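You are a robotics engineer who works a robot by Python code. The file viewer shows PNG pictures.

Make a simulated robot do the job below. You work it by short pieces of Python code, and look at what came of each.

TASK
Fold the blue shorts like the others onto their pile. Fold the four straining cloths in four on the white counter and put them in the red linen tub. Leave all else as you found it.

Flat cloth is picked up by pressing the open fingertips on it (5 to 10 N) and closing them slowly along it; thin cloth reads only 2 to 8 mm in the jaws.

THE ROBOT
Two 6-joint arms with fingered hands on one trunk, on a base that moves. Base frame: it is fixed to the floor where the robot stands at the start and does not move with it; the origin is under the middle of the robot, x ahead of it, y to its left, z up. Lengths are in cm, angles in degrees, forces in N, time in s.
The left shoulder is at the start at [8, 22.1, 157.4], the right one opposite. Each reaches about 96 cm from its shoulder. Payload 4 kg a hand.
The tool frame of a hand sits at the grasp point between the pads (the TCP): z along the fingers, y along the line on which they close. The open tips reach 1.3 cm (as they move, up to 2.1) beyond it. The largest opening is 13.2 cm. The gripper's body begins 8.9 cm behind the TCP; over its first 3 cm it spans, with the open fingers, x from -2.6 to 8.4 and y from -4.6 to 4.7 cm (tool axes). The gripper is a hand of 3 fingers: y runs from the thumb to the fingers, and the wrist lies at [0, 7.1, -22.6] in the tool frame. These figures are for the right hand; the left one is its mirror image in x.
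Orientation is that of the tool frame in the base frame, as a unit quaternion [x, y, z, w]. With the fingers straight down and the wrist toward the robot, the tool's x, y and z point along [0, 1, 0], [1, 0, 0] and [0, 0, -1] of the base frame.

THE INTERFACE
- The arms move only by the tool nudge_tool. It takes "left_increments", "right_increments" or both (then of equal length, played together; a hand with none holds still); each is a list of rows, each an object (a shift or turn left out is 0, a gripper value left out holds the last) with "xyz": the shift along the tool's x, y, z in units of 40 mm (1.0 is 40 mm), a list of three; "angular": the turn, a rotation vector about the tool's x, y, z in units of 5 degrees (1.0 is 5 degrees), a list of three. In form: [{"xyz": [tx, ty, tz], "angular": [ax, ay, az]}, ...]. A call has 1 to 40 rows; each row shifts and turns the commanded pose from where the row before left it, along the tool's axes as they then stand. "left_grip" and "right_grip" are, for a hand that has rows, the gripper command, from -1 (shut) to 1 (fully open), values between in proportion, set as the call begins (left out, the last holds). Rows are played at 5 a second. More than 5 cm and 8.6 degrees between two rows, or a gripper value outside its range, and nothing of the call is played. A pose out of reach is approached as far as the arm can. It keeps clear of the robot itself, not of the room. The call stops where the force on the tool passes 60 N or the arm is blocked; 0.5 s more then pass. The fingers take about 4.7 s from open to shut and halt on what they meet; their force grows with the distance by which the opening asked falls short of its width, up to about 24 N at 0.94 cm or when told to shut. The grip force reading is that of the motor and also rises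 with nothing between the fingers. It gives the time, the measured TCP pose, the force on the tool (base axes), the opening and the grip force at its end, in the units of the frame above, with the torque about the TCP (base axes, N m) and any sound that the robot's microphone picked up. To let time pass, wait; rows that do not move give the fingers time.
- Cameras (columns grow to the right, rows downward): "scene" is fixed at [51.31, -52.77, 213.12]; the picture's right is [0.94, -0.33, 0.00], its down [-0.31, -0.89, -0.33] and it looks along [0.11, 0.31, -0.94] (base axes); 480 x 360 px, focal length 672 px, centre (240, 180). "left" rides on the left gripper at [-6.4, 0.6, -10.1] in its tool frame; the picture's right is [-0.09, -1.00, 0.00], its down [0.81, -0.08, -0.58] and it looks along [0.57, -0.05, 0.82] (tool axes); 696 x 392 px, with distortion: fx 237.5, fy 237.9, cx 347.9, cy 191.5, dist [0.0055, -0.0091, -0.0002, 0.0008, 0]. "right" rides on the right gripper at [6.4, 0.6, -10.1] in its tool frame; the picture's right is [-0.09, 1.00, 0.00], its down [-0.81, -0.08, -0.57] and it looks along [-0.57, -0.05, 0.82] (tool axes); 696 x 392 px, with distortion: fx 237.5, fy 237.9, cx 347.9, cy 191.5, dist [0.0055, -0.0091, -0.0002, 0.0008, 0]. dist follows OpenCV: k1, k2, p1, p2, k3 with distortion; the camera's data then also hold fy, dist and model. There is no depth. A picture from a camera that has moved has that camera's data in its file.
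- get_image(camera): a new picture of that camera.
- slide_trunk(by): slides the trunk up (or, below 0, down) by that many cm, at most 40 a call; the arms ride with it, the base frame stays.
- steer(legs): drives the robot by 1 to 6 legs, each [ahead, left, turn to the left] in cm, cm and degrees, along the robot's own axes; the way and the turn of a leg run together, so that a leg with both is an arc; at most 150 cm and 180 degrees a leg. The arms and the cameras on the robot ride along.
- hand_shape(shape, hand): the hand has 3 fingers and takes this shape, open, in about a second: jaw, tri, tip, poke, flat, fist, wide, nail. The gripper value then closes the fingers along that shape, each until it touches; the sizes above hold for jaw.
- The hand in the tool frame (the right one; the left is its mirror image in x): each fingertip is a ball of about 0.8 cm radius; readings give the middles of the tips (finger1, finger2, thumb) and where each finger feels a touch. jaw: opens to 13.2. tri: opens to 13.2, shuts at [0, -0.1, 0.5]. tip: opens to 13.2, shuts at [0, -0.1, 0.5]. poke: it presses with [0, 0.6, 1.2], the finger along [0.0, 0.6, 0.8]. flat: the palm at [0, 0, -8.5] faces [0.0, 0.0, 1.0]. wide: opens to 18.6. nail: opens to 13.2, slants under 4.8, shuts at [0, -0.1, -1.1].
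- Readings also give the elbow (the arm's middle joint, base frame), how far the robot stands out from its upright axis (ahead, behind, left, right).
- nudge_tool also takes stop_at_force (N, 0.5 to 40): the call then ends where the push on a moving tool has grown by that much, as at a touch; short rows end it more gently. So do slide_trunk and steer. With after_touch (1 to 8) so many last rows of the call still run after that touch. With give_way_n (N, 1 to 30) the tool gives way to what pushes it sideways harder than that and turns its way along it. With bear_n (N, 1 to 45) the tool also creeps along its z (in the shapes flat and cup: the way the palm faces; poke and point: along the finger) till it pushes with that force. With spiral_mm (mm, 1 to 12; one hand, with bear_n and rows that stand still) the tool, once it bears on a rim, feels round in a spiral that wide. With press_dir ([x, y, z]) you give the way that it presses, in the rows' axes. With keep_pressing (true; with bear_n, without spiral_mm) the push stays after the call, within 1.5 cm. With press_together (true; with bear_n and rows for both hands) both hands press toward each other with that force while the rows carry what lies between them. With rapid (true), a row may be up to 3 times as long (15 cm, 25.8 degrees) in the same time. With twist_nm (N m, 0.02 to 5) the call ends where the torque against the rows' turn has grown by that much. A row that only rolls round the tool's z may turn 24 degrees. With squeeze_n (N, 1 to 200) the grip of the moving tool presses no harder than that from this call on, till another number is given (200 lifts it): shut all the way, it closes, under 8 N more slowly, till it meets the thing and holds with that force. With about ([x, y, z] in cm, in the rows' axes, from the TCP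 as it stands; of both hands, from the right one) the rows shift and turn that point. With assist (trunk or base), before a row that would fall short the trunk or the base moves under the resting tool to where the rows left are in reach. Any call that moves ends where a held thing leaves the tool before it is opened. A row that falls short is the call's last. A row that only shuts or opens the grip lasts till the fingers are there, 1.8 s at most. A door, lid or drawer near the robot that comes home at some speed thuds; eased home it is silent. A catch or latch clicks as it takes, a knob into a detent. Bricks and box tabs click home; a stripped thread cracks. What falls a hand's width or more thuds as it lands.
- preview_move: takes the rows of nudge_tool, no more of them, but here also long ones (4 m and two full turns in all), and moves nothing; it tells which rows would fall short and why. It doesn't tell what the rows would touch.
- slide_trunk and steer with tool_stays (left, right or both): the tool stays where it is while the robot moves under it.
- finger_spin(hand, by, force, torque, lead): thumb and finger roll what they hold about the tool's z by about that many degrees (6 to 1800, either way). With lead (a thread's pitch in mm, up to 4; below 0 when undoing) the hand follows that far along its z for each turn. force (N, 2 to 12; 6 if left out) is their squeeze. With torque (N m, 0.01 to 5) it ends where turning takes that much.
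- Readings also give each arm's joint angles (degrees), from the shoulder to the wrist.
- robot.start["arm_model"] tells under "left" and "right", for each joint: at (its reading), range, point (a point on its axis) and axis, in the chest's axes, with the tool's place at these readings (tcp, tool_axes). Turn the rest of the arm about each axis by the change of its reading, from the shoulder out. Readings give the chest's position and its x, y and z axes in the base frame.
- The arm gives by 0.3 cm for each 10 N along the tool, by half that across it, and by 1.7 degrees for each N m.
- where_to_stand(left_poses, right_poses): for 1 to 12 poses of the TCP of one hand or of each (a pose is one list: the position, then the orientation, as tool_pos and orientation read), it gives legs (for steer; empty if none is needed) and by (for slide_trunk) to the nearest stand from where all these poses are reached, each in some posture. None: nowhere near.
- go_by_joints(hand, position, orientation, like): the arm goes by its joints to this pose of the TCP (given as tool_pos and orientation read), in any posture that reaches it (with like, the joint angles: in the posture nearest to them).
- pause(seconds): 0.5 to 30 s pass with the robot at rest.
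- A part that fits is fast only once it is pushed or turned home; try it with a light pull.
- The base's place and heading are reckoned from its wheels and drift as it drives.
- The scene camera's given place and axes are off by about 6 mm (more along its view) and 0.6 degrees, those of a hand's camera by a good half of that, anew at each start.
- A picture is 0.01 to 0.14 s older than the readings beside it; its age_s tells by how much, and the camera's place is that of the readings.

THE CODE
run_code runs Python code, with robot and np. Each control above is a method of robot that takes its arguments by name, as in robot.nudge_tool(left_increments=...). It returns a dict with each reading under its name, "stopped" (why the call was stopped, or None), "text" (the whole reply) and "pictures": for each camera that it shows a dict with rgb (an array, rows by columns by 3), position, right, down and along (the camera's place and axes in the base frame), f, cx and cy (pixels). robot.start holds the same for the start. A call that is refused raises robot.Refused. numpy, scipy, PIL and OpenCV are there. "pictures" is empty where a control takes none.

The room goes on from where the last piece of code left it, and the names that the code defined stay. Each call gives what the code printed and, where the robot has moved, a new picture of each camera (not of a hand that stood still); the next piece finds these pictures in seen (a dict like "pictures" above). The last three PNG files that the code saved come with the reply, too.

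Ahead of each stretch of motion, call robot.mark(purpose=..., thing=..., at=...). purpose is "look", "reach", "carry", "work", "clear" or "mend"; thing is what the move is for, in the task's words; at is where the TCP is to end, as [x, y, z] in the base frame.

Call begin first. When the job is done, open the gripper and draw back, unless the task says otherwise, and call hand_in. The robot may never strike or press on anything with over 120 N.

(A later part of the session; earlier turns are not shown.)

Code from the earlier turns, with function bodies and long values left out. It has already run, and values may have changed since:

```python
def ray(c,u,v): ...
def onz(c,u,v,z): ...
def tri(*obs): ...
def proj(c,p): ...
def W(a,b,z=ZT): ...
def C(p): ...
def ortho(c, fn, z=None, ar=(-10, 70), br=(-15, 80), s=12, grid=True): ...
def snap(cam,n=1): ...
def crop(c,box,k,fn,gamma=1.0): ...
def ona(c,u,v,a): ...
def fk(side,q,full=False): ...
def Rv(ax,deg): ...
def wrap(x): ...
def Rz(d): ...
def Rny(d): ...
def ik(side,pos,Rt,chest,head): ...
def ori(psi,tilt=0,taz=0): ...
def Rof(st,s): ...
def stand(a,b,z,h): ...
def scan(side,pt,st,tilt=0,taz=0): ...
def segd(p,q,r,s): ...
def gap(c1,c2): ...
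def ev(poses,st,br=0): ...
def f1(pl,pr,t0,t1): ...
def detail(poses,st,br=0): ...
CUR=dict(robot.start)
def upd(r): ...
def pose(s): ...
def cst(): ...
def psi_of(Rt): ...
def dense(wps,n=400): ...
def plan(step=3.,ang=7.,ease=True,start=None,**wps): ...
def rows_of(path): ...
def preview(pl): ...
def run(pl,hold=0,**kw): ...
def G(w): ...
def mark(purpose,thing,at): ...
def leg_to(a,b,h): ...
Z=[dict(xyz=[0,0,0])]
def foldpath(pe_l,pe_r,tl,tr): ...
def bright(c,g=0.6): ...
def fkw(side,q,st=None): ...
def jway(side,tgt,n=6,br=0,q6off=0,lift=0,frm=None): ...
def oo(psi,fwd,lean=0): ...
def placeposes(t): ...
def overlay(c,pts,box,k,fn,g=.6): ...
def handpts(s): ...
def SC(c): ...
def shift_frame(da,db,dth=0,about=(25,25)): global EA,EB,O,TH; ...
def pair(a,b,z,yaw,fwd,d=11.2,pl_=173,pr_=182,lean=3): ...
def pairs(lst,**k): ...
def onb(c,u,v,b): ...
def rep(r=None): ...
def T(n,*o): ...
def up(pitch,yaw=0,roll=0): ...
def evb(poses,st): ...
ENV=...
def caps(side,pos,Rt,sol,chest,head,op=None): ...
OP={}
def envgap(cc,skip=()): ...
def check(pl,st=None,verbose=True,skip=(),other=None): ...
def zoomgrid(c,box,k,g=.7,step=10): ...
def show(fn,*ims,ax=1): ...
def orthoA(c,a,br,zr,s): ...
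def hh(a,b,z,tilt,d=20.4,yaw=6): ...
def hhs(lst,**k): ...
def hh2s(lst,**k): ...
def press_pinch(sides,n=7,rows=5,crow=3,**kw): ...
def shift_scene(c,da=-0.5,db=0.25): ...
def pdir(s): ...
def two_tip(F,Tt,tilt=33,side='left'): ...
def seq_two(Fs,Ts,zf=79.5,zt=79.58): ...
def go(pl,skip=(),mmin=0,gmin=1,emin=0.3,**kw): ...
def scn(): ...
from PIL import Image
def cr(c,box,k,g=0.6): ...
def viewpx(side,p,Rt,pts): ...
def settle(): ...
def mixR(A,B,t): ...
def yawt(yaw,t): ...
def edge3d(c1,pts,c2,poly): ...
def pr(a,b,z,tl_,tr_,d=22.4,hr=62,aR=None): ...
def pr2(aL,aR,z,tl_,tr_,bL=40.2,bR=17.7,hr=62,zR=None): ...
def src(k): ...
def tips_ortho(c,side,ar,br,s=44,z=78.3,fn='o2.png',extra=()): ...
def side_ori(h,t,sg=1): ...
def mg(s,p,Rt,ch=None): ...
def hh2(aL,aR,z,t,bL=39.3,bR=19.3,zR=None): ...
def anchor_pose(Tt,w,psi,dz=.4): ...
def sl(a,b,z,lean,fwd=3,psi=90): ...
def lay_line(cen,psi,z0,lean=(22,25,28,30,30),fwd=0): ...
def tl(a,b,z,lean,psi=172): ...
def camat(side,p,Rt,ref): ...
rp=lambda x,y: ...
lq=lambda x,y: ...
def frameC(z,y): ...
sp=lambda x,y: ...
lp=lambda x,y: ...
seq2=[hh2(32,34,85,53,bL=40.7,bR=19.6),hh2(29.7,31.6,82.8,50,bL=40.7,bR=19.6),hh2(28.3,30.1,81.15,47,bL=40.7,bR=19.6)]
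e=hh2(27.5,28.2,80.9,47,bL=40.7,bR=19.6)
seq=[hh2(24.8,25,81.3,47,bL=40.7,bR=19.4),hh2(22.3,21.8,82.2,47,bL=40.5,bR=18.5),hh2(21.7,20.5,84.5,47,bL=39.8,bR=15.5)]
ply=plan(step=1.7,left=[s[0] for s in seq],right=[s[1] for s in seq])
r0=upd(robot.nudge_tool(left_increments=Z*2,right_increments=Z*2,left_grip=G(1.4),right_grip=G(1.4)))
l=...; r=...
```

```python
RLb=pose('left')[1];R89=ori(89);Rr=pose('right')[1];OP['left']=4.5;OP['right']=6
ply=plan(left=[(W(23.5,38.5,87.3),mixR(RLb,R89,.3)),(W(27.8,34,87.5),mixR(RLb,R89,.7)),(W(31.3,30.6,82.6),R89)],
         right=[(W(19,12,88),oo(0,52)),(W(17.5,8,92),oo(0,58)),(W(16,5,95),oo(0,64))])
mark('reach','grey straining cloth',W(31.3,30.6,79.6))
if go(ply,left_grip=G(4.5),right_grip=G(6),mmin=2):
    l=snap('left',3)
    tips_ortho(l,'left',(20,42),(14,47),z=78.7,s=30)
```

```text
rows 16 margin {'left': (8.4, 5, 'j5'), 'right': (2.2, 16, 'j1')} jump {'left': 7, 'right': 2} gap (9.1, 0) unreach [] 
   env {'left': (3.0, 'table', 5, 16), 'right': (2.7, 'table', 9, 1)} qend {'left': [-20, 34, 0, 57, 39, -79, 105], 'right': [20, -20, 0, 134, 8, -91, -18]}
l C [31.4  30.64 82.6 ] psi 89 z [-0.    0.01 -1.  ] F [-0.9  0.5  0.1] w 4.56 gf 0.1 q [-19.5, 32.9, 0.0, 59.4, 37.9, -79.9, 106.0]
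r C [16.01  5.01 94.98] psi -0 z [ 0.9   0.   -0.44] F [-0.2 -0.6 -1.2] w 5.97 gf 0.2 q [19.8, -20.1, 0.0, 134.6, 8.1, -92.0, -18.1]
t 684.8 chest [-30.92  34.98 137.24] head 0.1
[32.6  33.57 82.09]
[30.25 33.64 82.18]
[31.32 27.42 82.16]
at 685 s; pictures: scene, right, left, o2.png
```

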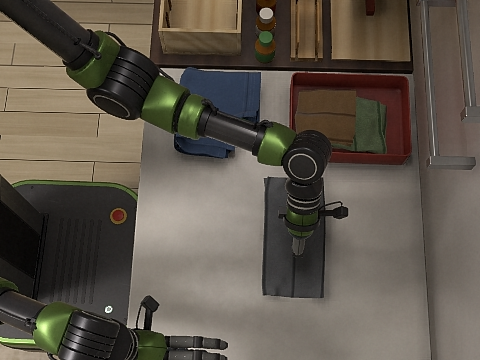

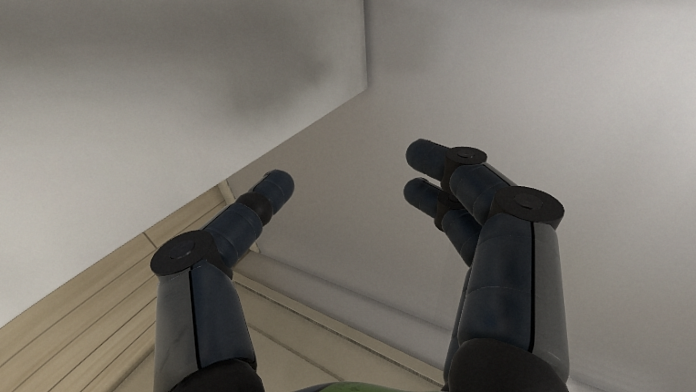

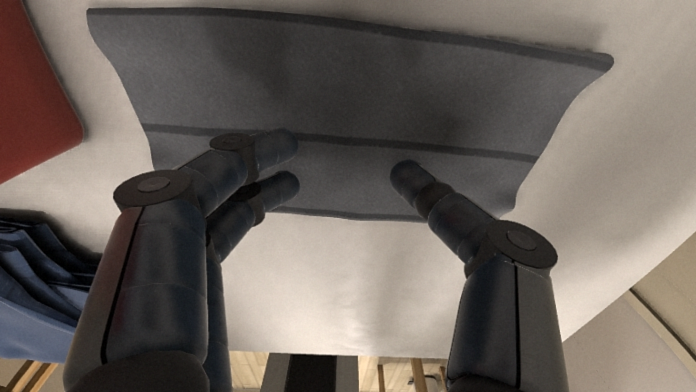

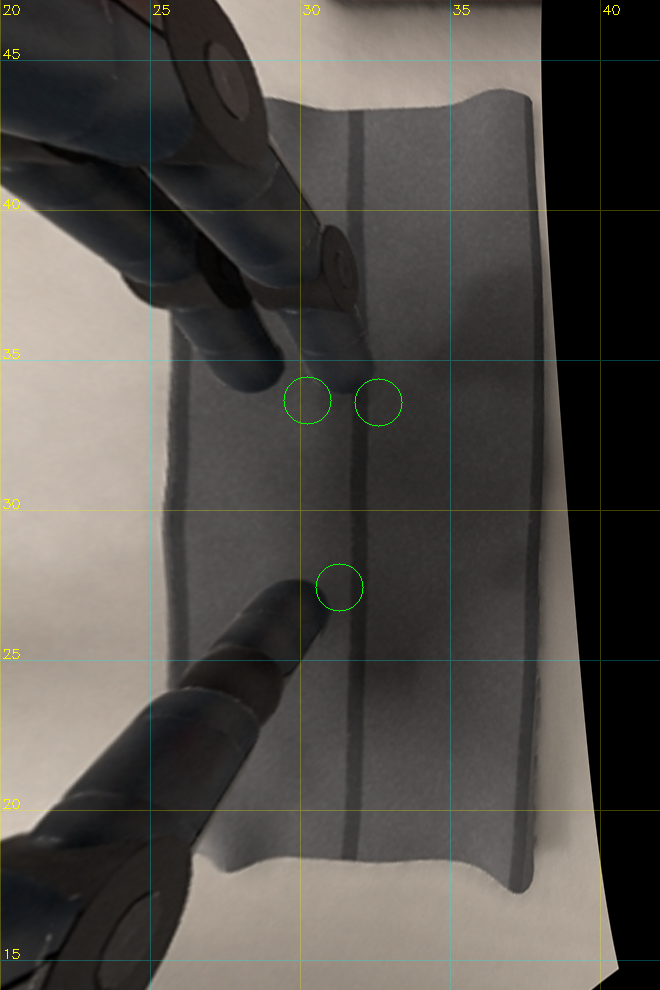

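```python
mark('work','grey straining cloth',W(32,27.5,93))
go(plan(step=1.4,left=[(W(31.7,30.9,80.0),R89)]),skip=('table',))
press_pinch(['left'],n=7,rows=4,crow=3,squeeze_n=14)
OP['left']=0.5
tips=CUR['left_fingertips']
if tips[0][1]-tips[2][1]>1.15:
    go(plan(step=2,left=[(W(31.7,30.7,85),R89),sl(31.9,29.3,90,8,2,88),sl(32,27.5,93,19,3,88)]),skip=('table',),hold=1)
settle()
l=snap('left',3);c=scn()
cr(c,(255,190,355,290),9,.5).save('s.png')
cr(l,(220,0,520,300),4,.7).save('l.png')
```

```text
rows 4 margin {'left': (35.6, 4, 'j5')} jump {'left': 2} gap (22.5, 0) unreach [] 
   env {'left': (9.7, 'tubN', 4, 3)} qend {'left': [-19, 35, 0, 51, 39, -75, 101]}
l C [31.67 30.84 80.  ] psi 89 z [-0. -0. -1.] F [-0.6  0.4  0. ] w 4.56 gf 0.1 q [-19.1, 33.9, 0.0, 53.1, 39.1, -76.1, 102.2]
r C [16.    5.01 94.99] psi -0 z [ 0.9   0.   -0.44] F [-0.  -0.4 -1.2] w 5.97 gf 0.1 q [19.8, -20.2, 0.0, 134.6, 8.1, -91.9, -18.1]
t 686.1 chest [-30.92  34.99 137.24] head 0.1
l C [31.71 30.84 79.47] psi 89 z [ 0.  0. -1.] F [-2.7  0.9  8.5] w 4.64 gf 0.2 q [-19.1, 34.4, 0.0, 51.2, 39.2, -74.8, 101.4]
r C [15.9   5.02 95.03] psi -0 z [ 0.9   0.   -0.44] F [ 0.1 -0.8 -1.6] w 5.97 gf 0.0 q [19.7, -20.1, 0.0, 134.5, 8.0, -91.9, -18.1]
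t 687.1 chest [-31.11  35.   137.26] head 0.1
l C [31.82 30.79 79.5 ] psi 89 z [ 0. -0. -1.] F [-0.6  0.7  6.5] w 0.0 gf 13.8 q [-19.1, 34.3, 0.0, 51.5, 39.4, -74.8, 101.3]
r C [15.96  5.   95.02] psi -0 z [ 0.9   0.   -0.44] F [-0.3 -0.7 -1.5] w 5.97 gf 0.1 q [19.8, -20.1, 0.0, 134.5, 8.0, -92.0, -18.1]
t 690.7 chest [-31.02  34.99 137.25] head 0.1
{'left': [[-1.14, 0.42, 0.5], [1.2, 0.42, 0.48], [-0.02, -1.08, 0.34]]}
rows 9 margin {'left': (30.0, 7, 'j5')} jump {'left': 5} gap (20.9, 9) unreach [] 
   env {'left': (10.8, 'tubR', 4, 1)} qend {'left': [-16, 32, 0, 72, 56, -84, 106]}
l C [31.88 27.59 92.67] psi 87 z [ 0.05 -0.32 -0.94] F [ 0.2  0.4 -0.7] w 0.0 gf 13.8 q [-15.8, 30.4, 0.0, 74.3, 55.8, -84.3, 106.7]
r C [16.    5.02 94.99] psi -0 z [ 0.9   0.   -0.44] F [ 0.1 -0.9 -0.9] w 5.97 gf 0.1 q [19.8, -20.1, 0.0, 134.6, 8.1, -92.0, -18.1]
t 693.1 chest [-30.93  35.   137.24] head 0.1
at 694 s; pictures: scene, left, s.png, l.png
```

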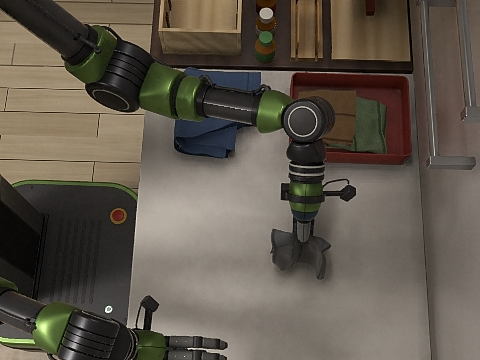

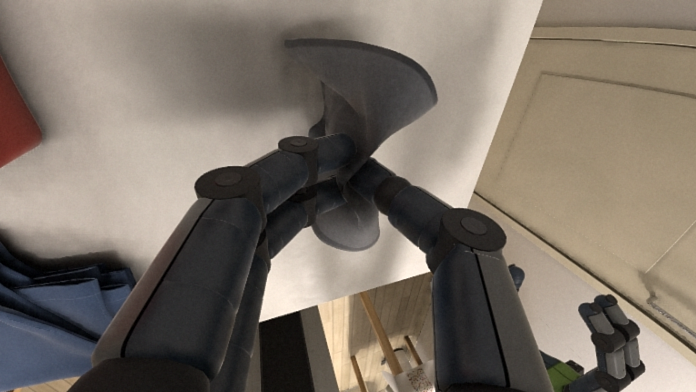

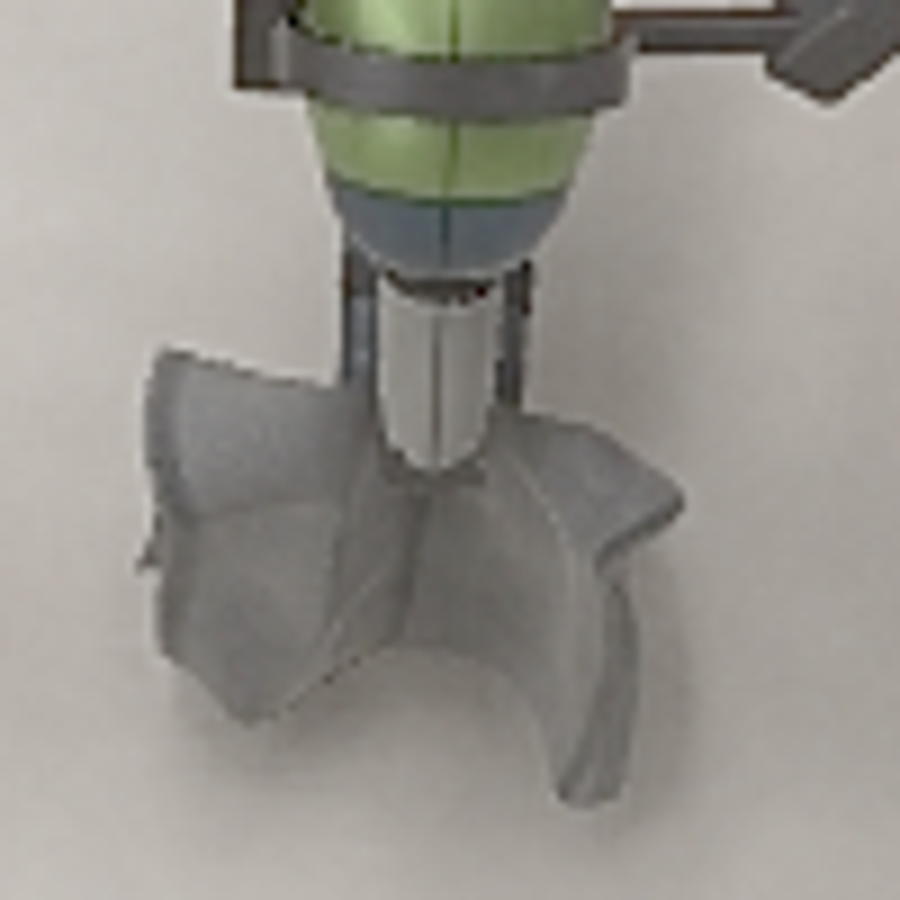

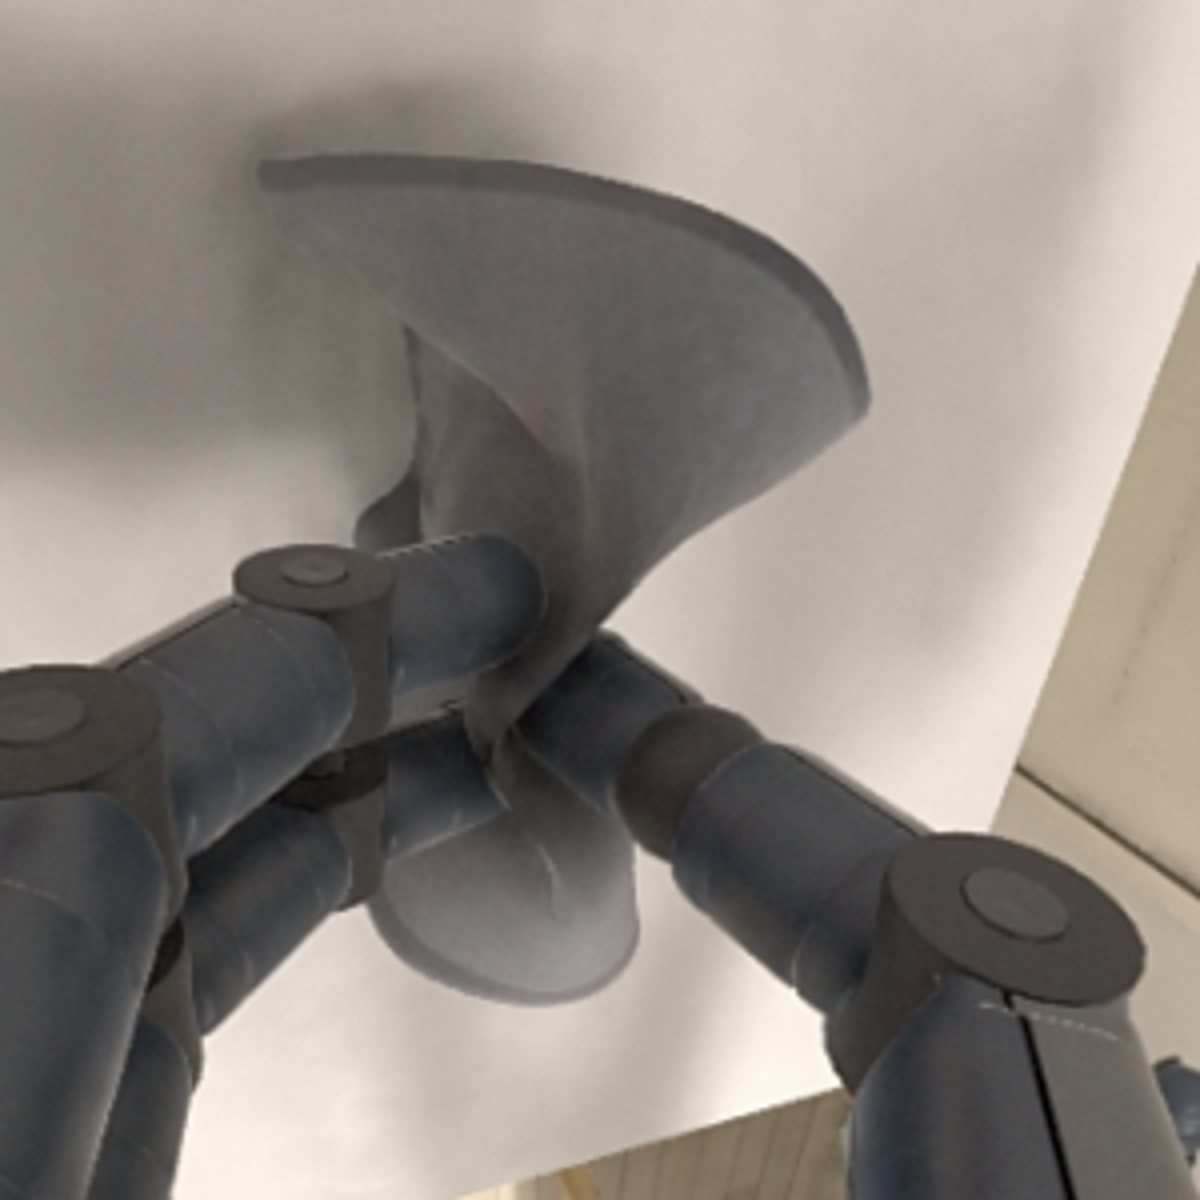

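```python
sp=lambda x,y:(255+x/9,190+y/9);lp=lambda x,y:(220+x/4,y/4)
for nm,cam,uv,zs in [('lead',l,lp(265,175),(79,81,83)),('lead2',l,lp(400,320),(79,81,83)),('hemlead',l,lp(358,535),(79,81,83)),('apex',l,lp(868,410),(86,89,91)),('mid',l,lp(600,185),(84,86,88)),
    ('s crT',c,sp(590,800),(79,81)),('s cen',c,sp(400,645),(79,81)),('s hemmid',c,sp(250,720),(79,81)),('s hem',c,sp(165,650),(79,81)),('s hem2',c,sp(140,565),(79,81)),('s apex',c,sp(685,500),(88,91)),('s top',c,sp(160,355),(88,91))]:
    print(nm,[C(onz(cam,*uv,z)).round(1).tolist() for z in zs])
r=snap('right',3);cr(r,(0,0,696,392),2,.6).save('r.png')
```

```text
lead [[37.4, 28.5, 79.0], [37.5, 28.7, 81.0], [37.5, 29.0, 83.0]]
lead2 [[34.7, 25.7, 79.0], [35.0, 26.2, 81.0], [35.2, 26.7, 83.0]]
hemlead [[29.7, 26.9, 79.0], [30.4, 27.3, 81.0], [31.1, 27.7, 83.0]]
apex [[34.0, 17.9, 86.0], [34.7, 20.3, 89.0], [35.2, 21.9, 91.0]]
mid [[37.6, 23.2, 84.0], [37.6, 24.1, 86.0], [37.6, 24.9, 88.0]]
s crT [[36.5, 21.6, 79.0], [36.2, 21.2, 81.0]]
s cen [[32.3, 25.0, 79.0], [32.1, 24.6, 81.0]]
s hemmid [[28.9, 23.2, 79.0], [28.8, 22.8, 81.0]]
s hem [[27.0, 24.8, 79.0], [26.9, 24.4, 81.0]]
s hem2 [[26.4, 26.7, 79.0], [26.3, 26.3, 81.0]]
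s apex [[37.6, 26.3, 88.0], [37.2, 25.5, 91.0]]
s top [[26.4, 29.2, 88.0], [26.3, 28.4, 91.0]]
at 694 s; pictures: r.png
```

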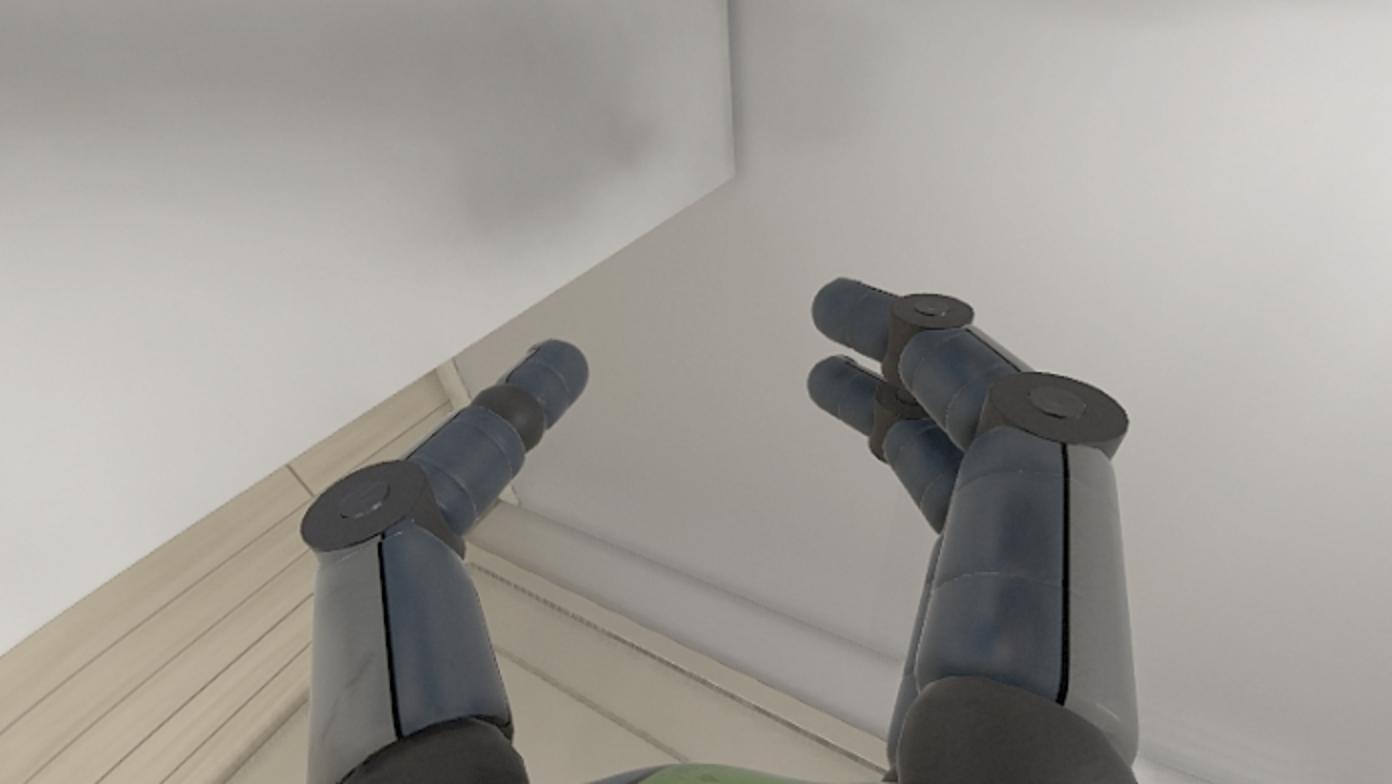

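```python
cs=scn();cl=snap('left',2);crr=snap('right',2)
cr(cs,(0,0,480,360),2,0.7).save('s.png');cr(cl,(0,0,696,392),2,0.7).save('l.png');cr(crr,(0,0,696,392),2,0.7).save('r.png')
print(C(pose('left')[0]),CUR.get('left_opening'))
print(ENV)
```

```text
[31.88 27.59 92.67] None
{'table': (-1, 58, 0, 68.5, 60, 78.2), 'pile': (6, 25, 46, 66.5, 78, 83.8), 'tubN': (30.1, 30.7, 47, 66, 78, 83.7), 'tubF': (55.099999999999994, 55.8, 47, 66, 78, 83.7), 'tubR': (30.1, 55.8, 47, 47.6, 78, 83.7), 'tubL': (30.1, 55.8, 65.5, 66.1, 78, 83.7), 'side': (-1, 58, 68.5, 160, 60, 78.2), 'crate': (1, 21, 72, 100, 78, 88.2), 'bottles': (22.5, 27.5, 69.5, 100, 78, 88), 'stuff': (30, 58, 71, 100, 78, 92), 'wall': (58, 80, -100, 200, 0, 250), 'rail1': (52.1, 58, 35, 70, 105.5, 108.7), 'rail2': (52.1, 58, 35, 70, 123.5, 128)}
at 694 s; pictures: s.png, l.png, r.png
```

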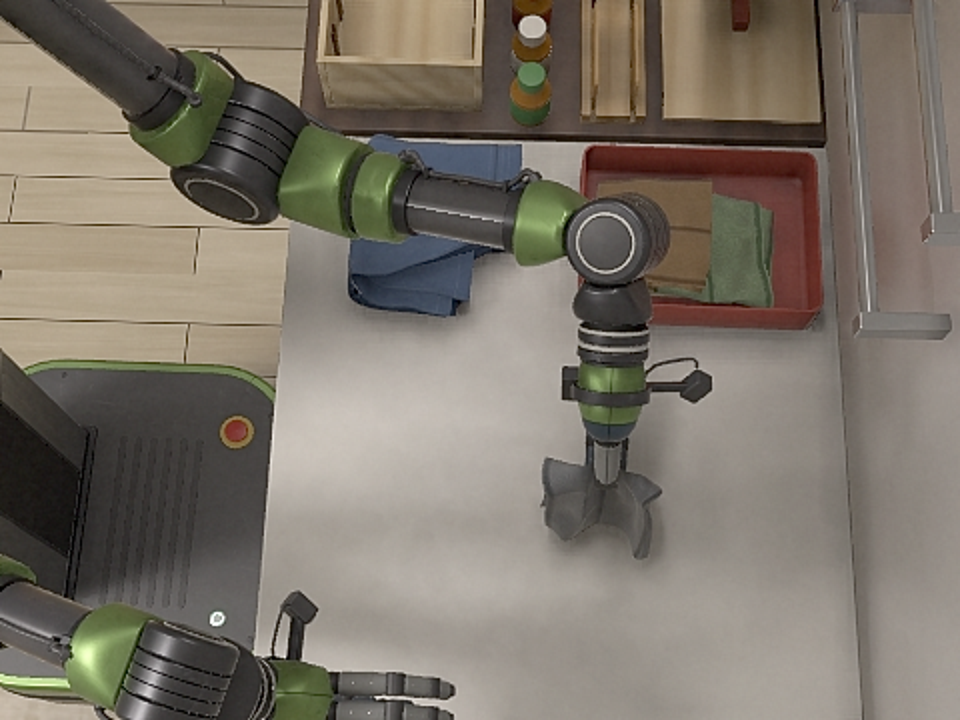

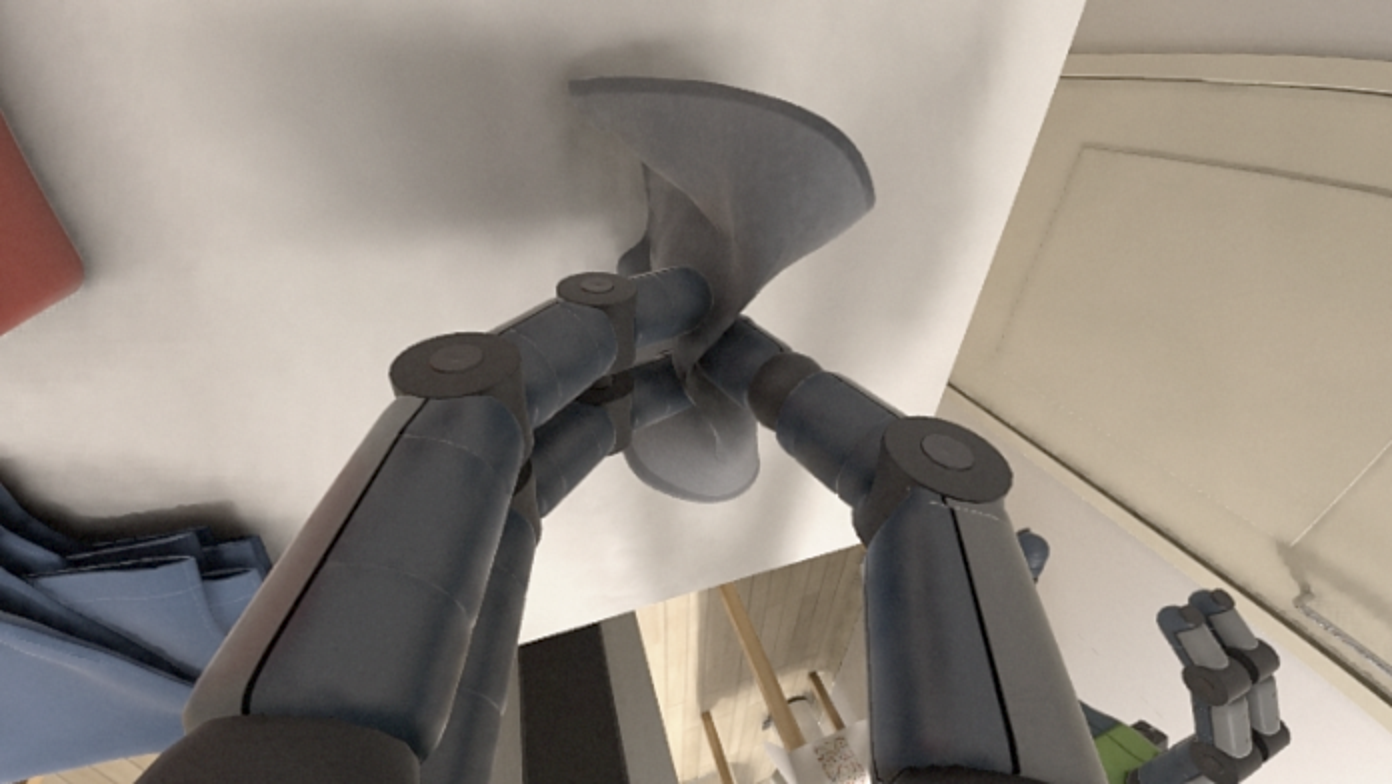

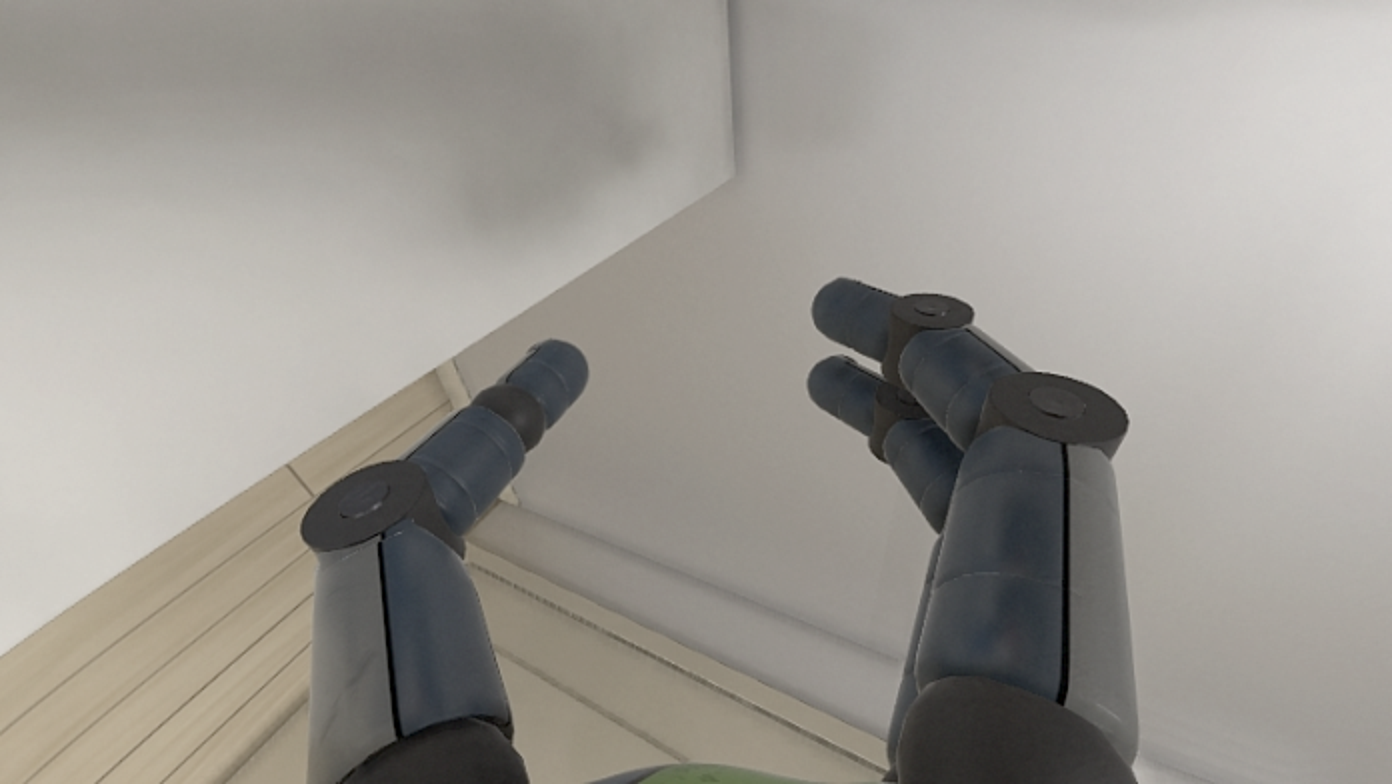

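```python
cs=shift_scene(SC(snap('scene',4)),-0.6,0.35)
cr(cs,(255,200,350,295),10,0.7).save('s.png');cr(cl,(260,20,460,270),5,0.7).save('l.png')
print(CUR.keys())
```

```text
dict_keys(['stopped', 'text', 't', 'left_tool_pos', 'left_orientation', 'left_ft_force', 'left_moment', 'left_grip_width', 'left_gripper_force', 'left_shape', 'left_fingertips', 'left_joint angles', 'left_elbow', 'right_tool_pos', 'right_orientation', 'right_ft_force', 'right_moment', 'right_grip_width', 'right_gripper_force', 'right_shape', 'right_fingertips', 'right_joint angles', 'right_elbow', 'trunk travel left (down, up)', 'robot x, y, heading', 'stands out', 'chest position', 'chest axes', 'pictures', 'arm_model', "left joints allow a turn about the tool's z of", "right joints allow a turn about the tool's z of", 'left_mean force', 'right_mean force', 'left hand out of reach, approached as far as the arm can', 'right hand out of reach, approached as far as the arm can', 'right_touch', 'left_touch', 'stopped in row 6 (left hand)'])
at 694 s; pictures: s.png, l.png
```

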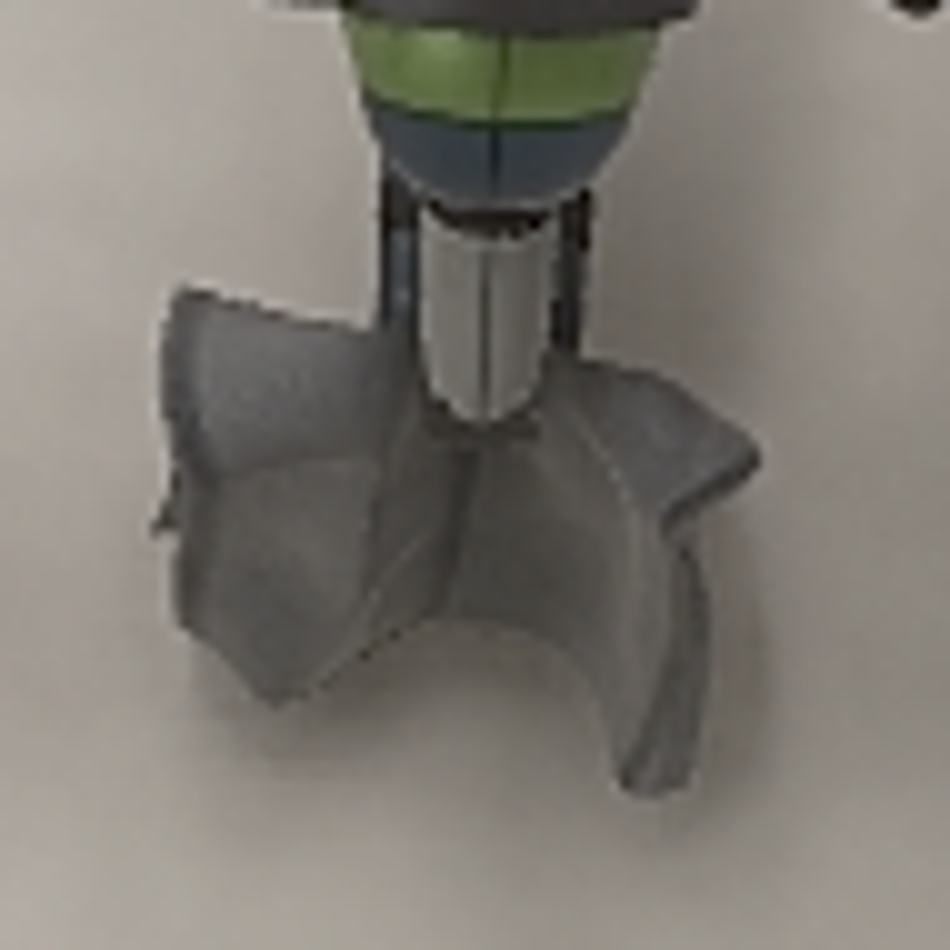

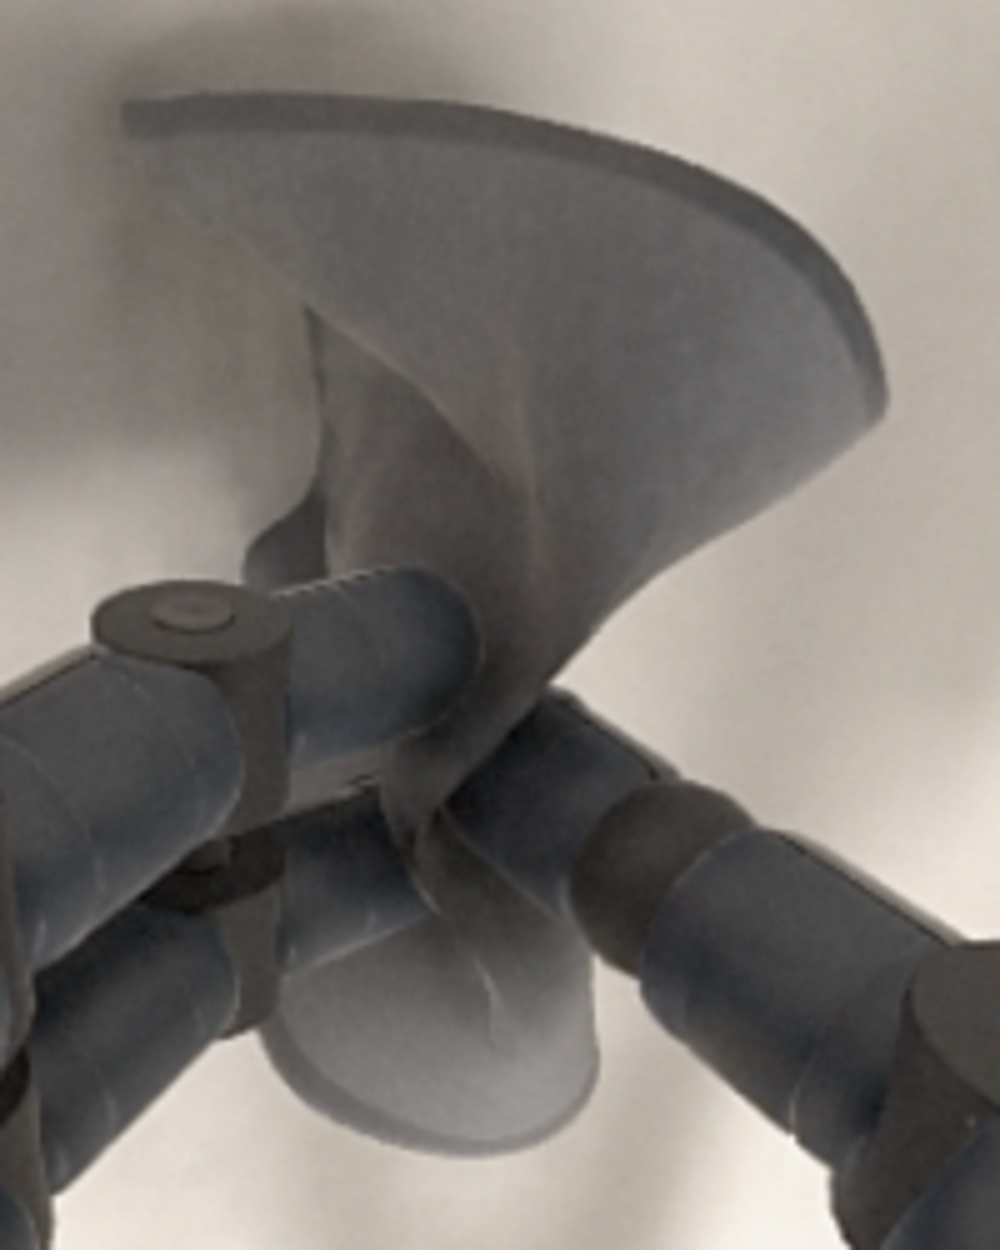

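```python
wp=[sl(32,24.3,92.6,27),sl(32,25.6,90.7,30),sl(32,28.8,88.8,32),sl(32,32,86.3,34)]
pl=plan(step=1.4,left=wp)
mark('work','grey straining cloth: second fold on the counter',wp[-1][0])
r=go(pl,hold=2)
cs=scn();cl=snap('left',2)
cr(cs,(245,185,355,295),9,0.7).save('s.png');cr(cl,(160,0,600,300),3,0.7).save('l.png')
```

```text
rows 12 margin {'left': (32.1, 1, 'j5')} jump {'left': 4} gap (19.0, 3) unreach [] 
   env {'left': (6.2, 'table', 5, 12)} qend {'left': [-7, 28, 0, 60, 74, -82, 87]}
l C [32.05 32.02 86.22] psi 88 z [ 0.04 -0.56 -0.83] F [ 0.9 -0.2 -0.4] w 0.0 gf 14.0 q [-6.8, 27.1, 0.0, 61.7, 74.0, -81.9, 88.0]
r C [16.    5.04 94.99] psi -0 z [ 0.9   0.   -0.44] F [-0.1 -0.9 -1.1] w 5.97 gf 0.1 q [19.8, -20.1, 0.0, 134.6, 8.1, -91.9, -18.1]
t 696.6 chest [-30.93  35.03 137.24] head 0.1
at 697 s; pictures: scene, left, s.png, l.png
```

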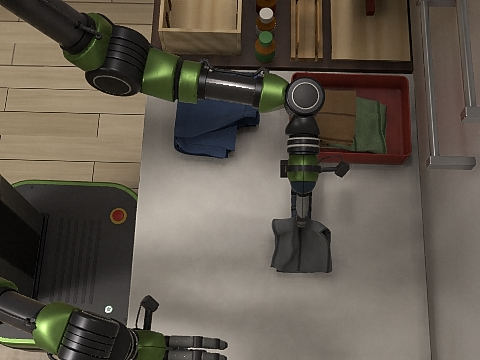

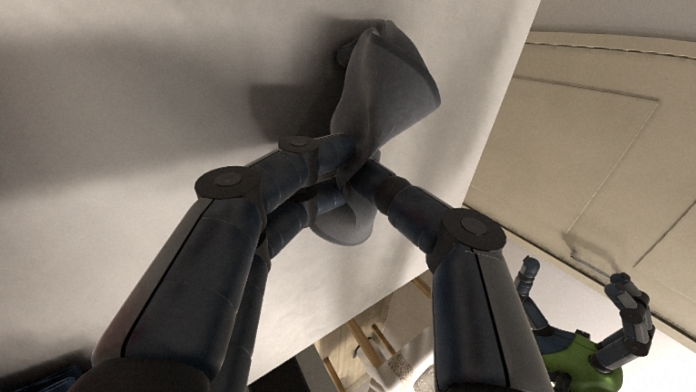

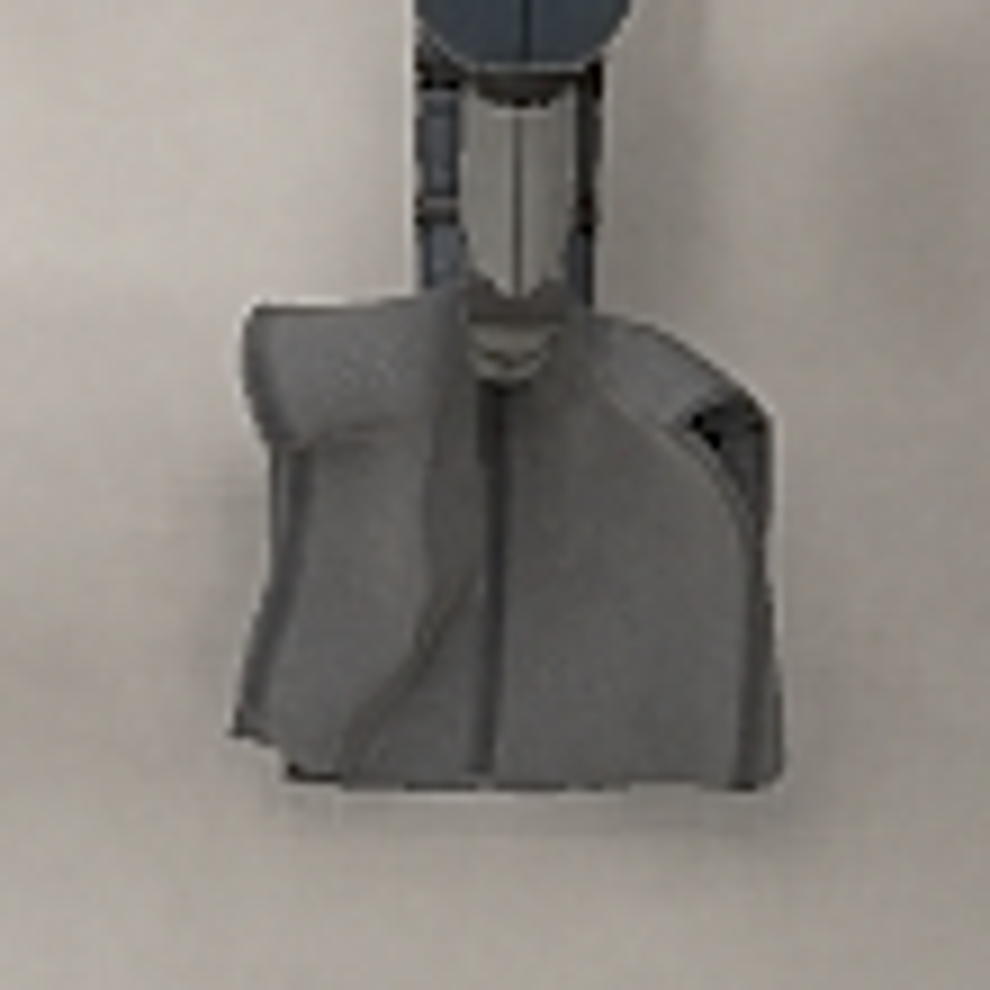

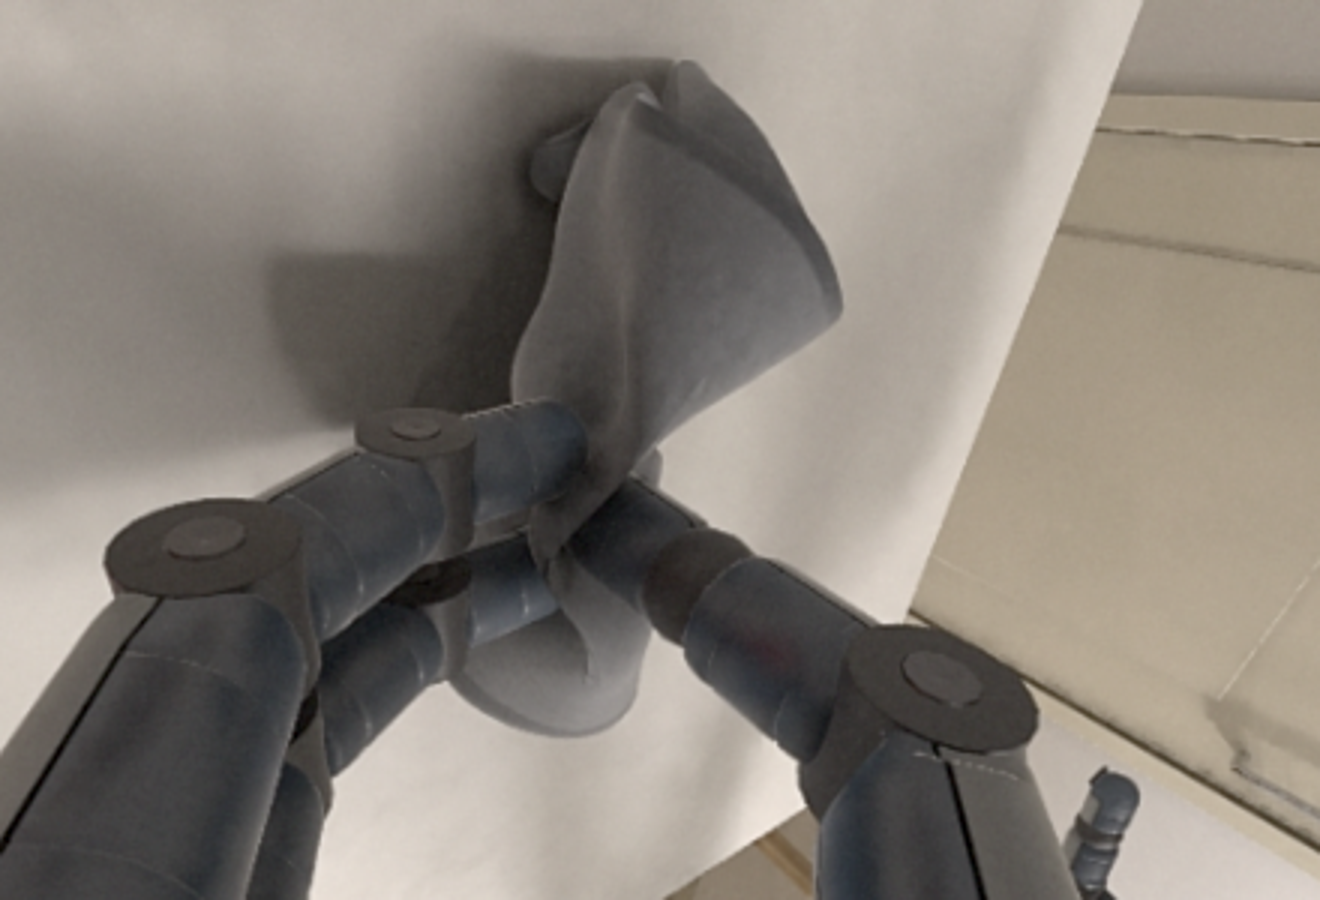

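```python
cs=shift_scene(SC(snap('scene',4)),-0.6,0.35);cl=snap('left',5)
cr(cs,(262,205,342,285),12,0.6).save('s.png');cr(cl,(310,5,450,165),7,0.42).save('l.png')
for p in [(387,21),(373,28),(338,52),(340,64),(355,40),(441,103)]:
    print(p,[np.round(onz(cl,p,z),1).tolist() for z in (78.6,80)])
```

```text
Traceback (most recent call last):
  File "code279", line 4, in <module>
    print(p,[np.round(onz(cl,p,z),1).tolist() for z in (78.6,80)])
                      ~~~^^^^^^^^
TypeError: onz() missing 1 required positional argument: 'z'
at 702 s; pictures: s.png, l.png
```

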